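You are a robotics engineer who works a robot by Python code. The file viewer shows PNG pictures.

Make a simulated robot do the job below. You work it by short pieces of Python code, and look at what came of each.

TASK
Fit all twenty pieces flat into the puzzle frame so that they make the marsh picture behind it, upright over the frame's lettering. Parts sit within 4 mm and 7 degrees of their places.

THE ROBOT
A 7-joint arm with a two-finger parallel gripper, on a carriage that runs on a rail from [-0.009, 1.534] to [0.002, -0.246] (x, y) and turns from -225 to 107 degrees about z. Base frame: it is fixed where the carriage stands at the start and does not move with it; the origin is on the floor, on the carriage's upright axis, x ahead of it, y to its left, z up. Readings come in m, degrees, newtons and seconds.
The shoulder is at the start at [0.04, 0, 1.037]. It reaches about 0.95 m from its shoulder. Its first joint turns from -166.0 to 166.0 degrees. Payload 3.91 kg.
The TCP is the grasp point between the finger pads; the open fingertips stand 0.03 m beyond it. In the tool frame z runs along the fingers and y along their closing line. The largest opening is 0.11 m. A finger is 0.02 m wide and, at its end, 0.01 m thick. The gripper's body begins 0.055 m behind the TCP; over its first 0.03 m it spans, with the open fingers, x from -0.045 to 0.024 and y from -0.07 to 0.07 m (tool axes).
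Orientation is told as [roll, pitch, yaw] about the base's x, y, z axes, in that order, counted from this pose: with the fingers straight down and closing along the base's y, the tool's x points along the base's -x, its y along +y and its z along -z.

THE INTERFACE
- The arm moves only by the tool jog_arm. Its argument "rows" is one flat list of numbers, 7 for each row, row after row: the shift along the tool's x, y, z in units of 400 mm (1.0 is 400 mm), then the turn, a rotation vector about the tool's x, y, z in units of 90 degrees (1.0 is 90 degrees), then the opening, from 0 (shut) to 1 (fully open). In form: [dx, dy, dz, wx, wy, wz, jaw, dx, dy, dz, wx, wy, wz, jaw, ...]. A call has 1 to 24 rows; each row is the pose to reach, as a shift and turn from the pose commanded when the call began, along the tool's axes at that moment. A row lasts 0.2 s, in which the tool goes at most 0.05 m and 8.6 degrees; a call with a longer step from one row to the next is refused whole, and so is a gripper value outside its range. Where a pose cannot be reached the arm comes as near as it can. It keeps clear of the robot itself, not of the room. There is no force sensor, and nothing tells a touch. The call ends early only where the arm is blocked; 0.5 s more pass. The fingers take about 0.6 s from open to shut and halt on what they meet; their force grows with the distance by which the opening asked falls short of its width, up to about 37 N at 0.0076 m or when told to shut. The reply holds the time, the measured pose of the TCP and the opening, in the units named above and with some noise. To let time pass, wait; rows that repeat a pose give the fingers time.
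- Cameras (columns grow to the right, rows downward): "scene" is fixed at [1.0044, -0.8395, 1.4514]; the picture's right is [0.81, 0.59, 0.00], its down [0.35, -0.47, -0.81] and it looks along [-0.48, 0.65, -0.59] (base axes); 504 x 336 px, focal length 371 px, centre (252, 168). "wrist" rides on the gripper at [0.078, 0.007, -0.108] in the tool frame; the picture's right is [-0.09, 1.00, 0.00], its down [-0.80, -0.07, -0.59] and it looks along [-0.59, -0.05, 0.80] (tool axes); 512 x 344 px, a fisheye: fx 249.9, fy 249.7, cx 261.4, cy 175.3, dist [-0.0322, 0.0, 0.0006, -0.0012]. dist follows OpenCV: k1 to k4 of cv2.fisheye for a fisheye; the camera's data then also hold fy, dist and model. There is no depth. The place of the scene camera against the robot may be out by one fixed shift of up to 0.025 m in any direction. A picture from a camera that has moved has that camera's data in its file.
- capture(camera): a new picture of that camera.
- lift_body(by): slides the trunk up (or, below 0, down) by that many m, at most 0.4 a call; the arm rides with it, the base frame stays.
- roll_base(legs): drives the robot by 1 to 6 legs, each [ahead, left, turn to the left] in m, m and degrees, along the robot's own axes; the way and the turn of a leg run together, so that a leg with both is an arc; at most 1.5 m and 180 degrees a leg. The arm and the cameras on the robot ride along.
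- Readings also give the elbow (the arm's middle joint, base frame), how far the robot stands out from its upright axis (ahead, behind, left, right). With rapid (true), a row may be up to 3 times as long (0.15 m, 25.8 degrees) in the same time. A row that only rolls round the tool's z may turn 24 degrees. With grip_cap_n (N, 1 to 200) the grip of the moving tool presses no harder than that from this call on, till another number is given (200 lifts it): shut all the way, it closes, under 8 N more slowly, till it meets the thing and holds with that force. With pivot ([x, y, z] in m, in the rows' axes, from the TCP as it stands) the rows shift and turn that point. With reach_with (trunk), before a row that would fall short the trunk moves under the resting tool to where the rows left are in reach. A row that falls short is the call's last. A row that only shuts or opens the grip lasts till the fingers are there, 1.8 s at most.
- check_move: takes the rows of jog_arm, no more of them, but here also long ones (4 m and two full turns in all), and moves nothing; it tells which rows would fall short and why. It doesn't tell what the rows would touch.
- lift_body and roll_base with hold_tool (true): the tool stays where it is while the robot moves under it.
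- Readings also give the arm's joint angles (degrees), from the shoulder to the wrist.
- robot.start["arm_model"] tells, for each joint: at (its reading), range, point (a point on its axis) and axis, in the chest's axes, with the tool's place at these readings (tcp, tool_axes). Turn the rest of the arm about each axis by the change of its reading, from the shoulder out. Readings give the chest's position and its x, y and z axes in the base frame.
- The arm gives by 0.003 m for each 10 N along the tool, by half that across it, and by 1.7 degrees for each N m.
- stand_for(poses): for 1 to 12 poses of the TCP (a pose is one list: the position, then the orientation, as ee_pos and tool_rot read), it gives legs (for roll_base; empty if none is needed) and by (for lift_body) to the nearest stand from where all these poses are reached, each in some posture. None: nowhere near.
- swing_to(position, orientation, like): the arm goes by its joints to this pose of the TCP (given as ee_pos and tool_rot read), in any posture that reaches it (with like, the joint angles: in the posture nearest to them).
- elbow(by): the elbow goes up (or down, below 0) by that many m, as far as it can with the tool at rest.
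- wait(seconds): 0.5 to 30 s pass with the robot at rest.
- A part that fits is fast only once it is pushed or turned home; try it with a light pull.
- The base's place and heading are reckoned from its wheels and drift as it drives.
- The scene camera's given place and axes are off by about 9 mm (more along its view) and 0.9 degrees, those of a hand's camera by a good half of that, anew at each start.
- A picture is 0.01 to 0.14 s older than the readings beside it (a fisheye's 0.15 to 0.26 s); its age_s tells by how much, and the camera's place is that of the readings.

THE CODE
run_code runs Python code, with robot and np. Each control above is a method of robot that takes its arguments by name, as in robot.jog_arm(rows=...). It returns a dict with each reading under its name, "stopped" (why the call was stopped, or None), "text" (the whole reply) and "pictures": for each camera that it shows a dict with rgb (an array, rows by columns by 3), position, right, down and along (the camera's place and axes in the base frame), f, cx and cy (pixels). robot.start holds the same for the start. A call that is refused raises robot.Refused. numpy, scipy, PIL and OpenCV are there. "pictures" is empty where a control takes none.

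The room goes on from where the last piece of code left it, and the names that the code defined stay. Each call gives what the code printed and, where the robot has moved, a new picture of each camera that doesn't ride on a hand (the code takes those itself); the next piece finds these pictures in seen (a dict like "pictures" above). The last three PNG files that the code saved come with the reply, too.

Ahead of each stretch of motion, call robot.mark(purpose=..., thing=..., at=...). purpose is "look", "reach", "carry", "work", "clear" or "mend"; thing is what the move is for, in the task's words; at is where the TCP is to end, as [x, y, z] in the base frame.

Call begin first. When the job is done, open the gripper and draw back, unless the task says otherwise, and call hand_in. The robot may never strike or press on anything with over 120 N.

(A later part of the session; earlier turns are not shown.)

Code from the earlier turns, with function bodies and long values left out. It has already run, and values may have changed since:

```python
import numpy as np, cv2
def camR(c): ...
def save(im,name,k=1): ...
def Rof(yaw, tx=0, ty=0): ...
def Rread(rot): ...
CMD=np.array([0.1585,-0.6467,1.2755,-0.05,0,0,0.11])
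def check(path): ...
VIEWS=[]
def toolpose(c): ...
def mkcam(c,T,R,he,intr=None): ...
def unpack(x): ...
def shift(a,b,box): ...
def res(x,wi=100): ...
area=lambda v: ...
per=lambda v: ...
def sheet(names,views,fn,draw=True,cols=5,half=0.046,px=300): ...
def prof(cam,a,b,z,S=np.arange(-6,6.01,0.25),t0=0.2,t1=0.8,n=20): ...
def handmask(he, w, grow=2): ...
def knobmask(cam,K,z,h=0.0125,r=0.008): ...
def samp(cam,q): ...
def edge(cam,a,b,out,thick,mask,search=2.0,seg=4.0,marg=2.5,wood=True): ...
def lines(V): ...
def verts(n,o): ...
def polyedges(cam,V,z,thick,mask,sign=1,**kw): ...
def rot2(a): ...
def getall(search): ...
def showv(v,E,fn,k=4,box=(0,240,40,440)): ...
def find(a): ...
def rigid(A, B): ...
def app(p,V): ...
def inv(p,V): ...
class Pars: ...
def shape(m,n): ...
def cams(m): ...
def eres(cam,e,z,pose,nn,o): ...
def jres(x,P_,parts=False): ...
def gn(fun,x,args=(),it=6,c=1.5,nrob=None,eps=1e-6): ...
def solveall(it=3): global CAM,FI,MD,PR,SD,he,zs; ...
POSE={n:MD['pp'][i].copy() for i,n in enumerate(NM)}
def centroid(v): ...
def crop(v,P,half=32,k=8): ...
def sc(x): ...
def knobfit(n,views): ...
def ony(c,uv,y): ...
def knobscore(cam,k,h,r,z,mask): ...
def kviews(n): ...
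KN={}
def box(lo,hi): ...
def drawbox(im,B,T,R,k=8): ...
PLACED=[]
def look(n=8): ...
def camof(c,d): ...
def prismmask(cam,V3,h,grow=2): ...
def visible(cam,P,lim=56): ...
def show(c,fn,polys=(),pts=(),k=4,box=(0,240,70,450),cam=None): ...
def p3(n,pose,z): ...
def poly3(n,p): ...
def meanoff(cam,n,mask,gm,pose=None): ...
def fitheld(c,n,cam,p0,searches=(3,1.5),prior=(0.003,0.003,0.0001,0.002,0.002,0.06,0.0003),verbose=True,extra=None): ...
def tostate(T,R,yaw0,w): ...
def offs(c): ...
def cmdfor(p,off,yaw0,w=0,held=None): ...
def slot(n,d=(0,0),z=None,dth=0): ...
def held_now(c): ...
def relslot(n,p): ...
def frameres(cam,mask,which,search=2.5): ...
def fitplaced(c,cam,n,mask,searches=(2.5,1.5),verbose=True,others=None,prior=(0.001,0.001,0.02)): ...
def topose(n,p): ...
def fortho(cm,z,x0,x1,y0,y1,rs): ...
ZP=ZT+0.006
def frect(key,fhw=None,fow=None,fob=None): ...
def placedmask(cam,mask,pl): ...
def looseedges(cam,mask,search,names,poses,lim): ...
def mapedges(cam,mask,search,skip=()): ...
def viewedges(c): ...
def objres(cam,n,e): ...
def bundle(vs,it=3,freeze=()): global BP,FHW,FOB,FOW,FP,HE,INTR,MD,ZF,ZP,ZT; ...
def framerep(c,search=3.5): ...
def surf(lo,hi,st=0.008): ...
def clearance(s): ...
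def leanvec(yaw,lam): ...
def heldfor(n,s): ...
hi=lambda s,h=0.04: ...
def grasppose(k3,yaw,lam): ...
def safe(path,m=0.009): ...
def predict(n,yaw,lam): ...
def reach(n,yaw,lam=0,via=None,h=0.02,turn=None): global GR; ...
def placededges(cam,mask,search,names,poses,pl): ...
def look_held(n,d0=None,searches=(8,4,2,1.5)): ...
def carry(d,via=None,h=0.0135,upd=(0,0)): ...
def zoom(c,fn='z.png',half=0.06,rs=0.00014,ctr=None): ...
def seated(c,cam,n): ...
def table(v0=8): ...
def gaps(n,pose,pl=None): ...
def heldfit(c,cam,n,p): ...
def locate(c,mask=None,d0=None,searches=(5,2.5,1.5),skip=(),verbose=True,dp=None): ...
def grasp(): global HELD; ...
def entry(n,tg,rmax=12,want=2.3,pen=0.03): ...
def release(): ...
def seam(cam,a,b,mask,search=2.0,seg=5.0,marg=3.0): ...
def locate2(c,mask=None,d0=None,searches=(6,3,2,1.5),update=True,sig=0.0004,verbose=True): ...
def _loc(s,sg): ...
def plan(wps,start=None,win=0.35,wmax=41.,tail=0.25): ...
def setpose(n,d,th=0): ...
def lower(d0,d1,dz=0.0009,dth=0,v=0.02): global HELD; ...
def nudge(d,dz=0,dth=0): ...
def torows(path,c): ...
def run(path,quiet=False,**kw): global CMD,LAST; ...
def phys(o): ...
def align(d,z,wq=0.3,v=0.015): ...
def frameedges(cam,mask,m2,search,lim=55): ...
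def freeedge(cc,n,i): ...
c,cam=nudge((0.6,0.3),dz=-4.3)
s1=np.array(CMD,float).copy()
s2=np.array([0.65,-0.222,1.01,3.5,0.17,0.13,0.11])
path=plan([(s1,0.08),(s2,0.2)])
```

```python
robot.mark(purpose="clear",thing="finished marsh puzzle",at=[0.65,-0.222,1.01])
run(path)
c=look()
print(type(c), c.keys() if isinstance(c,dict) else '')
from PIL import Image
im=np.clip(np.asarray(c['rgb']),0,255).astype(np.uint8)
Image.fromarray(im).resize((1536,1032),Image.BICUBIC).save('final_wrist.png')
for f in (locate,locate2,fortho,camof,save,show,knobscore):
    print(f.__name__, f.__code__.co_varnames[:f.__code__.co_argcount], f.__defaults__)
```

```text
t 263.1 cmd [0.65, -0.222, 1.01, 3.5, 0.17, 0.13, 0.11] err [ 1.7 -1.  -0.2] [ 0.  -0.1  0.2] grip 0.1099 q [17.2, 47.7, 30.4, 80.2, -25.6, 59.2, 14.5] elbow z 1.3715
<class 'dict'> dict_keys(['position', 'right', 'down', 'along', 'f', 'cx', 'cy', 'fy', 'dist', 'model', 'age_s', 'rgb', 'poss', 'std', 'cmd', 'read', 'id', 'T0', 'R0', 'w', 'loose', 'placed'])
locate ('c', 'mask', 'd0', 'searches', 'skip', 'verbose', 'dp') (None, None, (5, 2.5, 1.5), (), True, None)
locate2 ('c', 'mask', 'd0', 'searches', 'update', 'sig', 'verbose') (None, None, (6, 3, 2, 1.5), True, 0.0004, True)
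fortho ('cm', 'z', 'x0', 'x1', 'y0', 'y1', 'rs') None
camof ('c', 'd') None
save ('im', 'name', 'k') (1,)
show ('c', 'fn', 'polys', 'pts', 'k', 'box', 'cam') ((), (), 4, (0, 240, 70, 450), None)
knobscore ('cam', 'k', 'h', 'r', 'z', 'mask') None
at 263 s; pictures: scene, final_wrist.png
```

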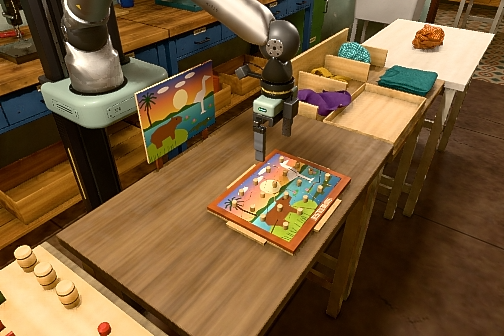

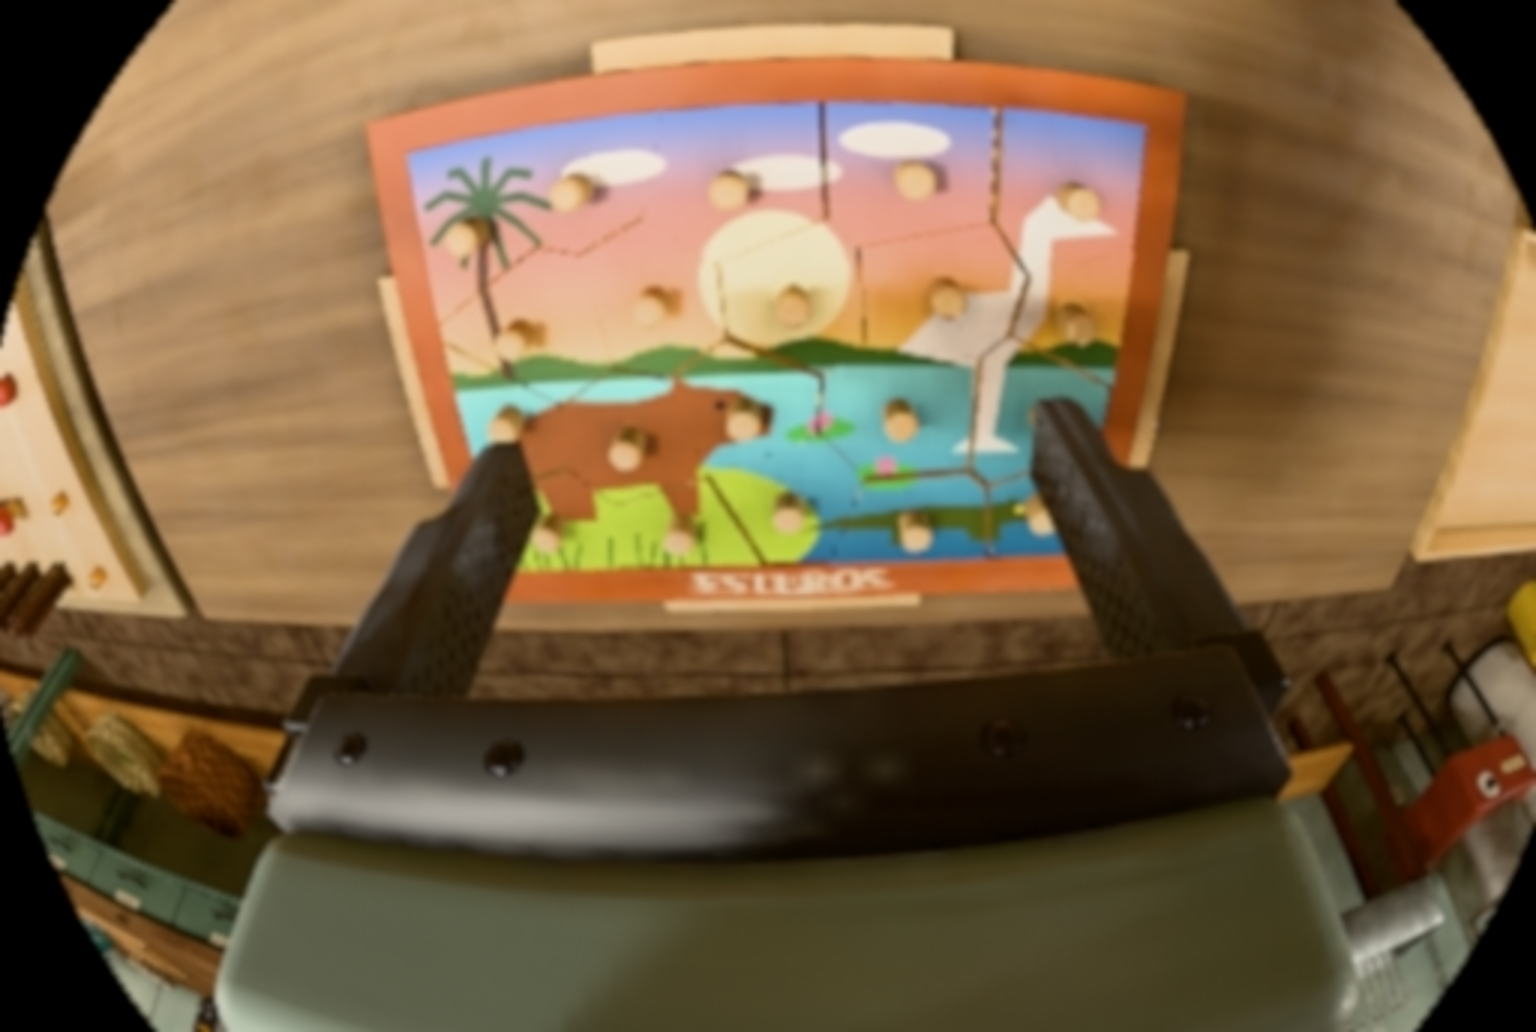

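```python
cF=c
r=locate2(cF)
cam=camof(cF,cF['d'])
o=fortho(cam,ZP,-0.125,0.125,-0.16,0.16,0.00025)
print(type(o), getattr(o,'shape',None))
save(o,'final_ortho.png')
for n in 'KATIJCHMPNGLEFOBDQRS':
    print(n, np.round(np.array(POSE[n])[:3],4), np.round(np.array(slot(n))[:3],4), np.round(KN[n],4))
```

```text
view 123 {'FO': 108} med 0.28 d [ 0.2  2.9 -0.6] [-0.06  0.15 -0.09] sd [0.22 0.28 0.15] true-cmd [ 1.79  1.92 -0.98]
  placed K[-0.4, -0.3, 0.0] B[0.3, -0.8, -0.1] G[-1.3, -0.7, -0.1] C[-1.0, -0.9, 0.0] A[-0.4, -2.0, -0.0] H[-0.4, -1.1, 0.2] L[-0.2, -0.8, 0.0] D[-0.6, -2.4, -0.1] T[-0.2, -3.0, 0.1] M[-1.2, -1.4, -0.1] E[-0.0, -1.8, 0.2] Q[-1.6, 0.1, 0.3] I[-0.4, -1.4, -0.2] P[-0.4, -0.9, -0.0] F[-2.0, -1.7, -0.2] R[0.2, -2.0, -0.2] J[-0.7, 0.0, -0.2] N[-1.7, 0.4, -0.0] O[-2.5, -0.7, -0.1] S[-0.4, -1.1, 0.1]
<class 'numpy.ndarray'> (1000, 1280, 3)
Traceback (most recent call last):
  File "code98", line 8, in <module>
    print(n, np.round(np.array(POSE[n])[:3],4), np.round(np.array(slot(n))[:3],4), np.round(KN[n],4))
                                                         ~~~~~~~~^^^^^^^^^
ValueError: setting an array element with a sequence. The requested array has an inhomogeneous shape after 2 dimensions. The detected shape was (2, 3) + inhomogeneous part.
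at 263 s; pictures: final_ortho.png
```

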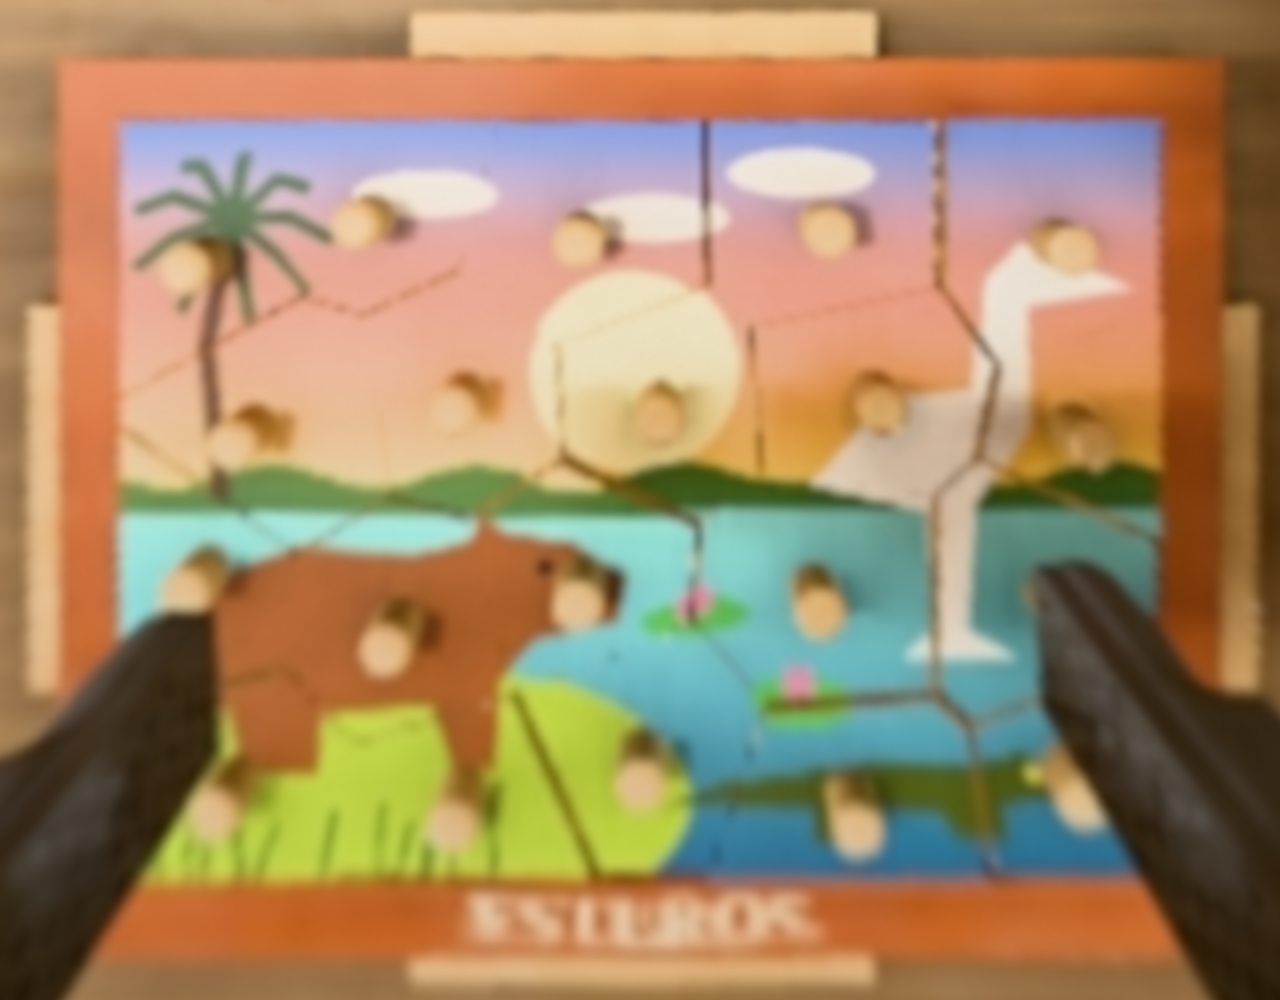

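```python
import cv2
# top row joints
oo=fortho(cam,ZP,-0.100,-0.045,-0.14,0.14,0.0002)
save(oo,'toprow.png')
band=np.asarray(fortho(cam,ZP,-0.093,-0.088,-0.14,0.14,0.0001),float).mean(0)
ys=-140+0.1*(np.arange(len(band))+0.5)
b=band[:,2]**2.2
from scipy.ndimage import median_filter
base=median_filter(b,151)
dark=np.clip(1-b/base,-1,1)
for y0 in (-85,-38,16.5,74.5):
    m=abs(ys-y0)<5
    print(y0,'dark width mm',round(dark[m].sum()*0.1,2),'at',round(ys[m][np.argmax(dark[m])],1))
# walls
rb=band[:,2]-band[:,0]
for y0 in (-130,130):
    m=abs(ys-y0)<4
    g=abs(np.gradient(rb))[m]
    print('wall',round((ys[m]*g).sum()/g.sum(),2))
# scene close-up
ims=[np.asarray(robot.capture(camera='scene')['pictures']['scene']['rgb'],float) for _ in range(6)]
s=np.mean(ims,0).astype(np.uint8)
Image.fromarray(s[50:270,120:370]).resize((1250,1100),Image.LANCZOS).save('scene_zoom.png')
```

```text
-85 dark width mm -0.01 at -83.2
-38 dark width mm 0.02 at -36.0
16.5 dark width mm 1.87 at 16.2
74.5 dark width mm 2.81 at 75.1
wall -130.16
wall 130.37
at 263 s; pictures: toprow.png, scene_zoom.png
```

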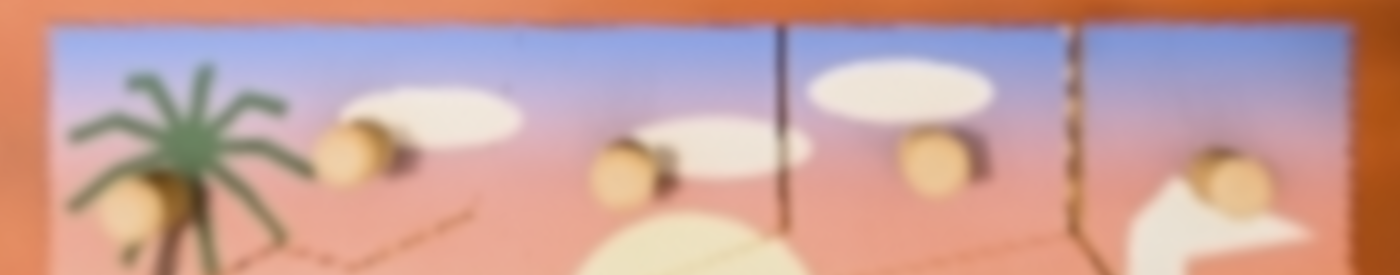

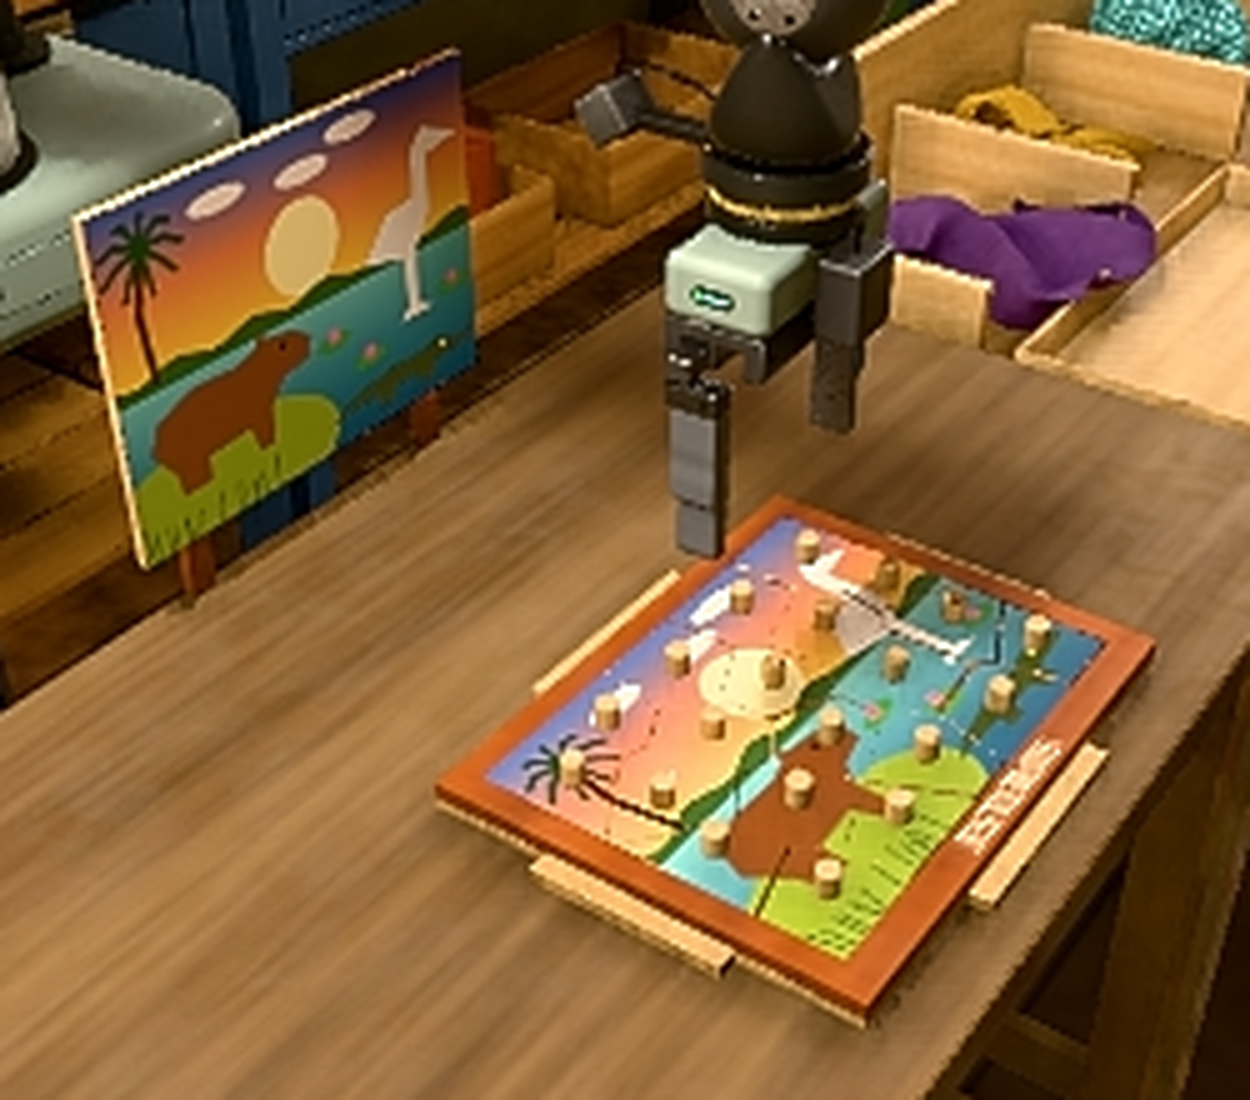

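Request:
hand_in()

```text
Handed in.
```

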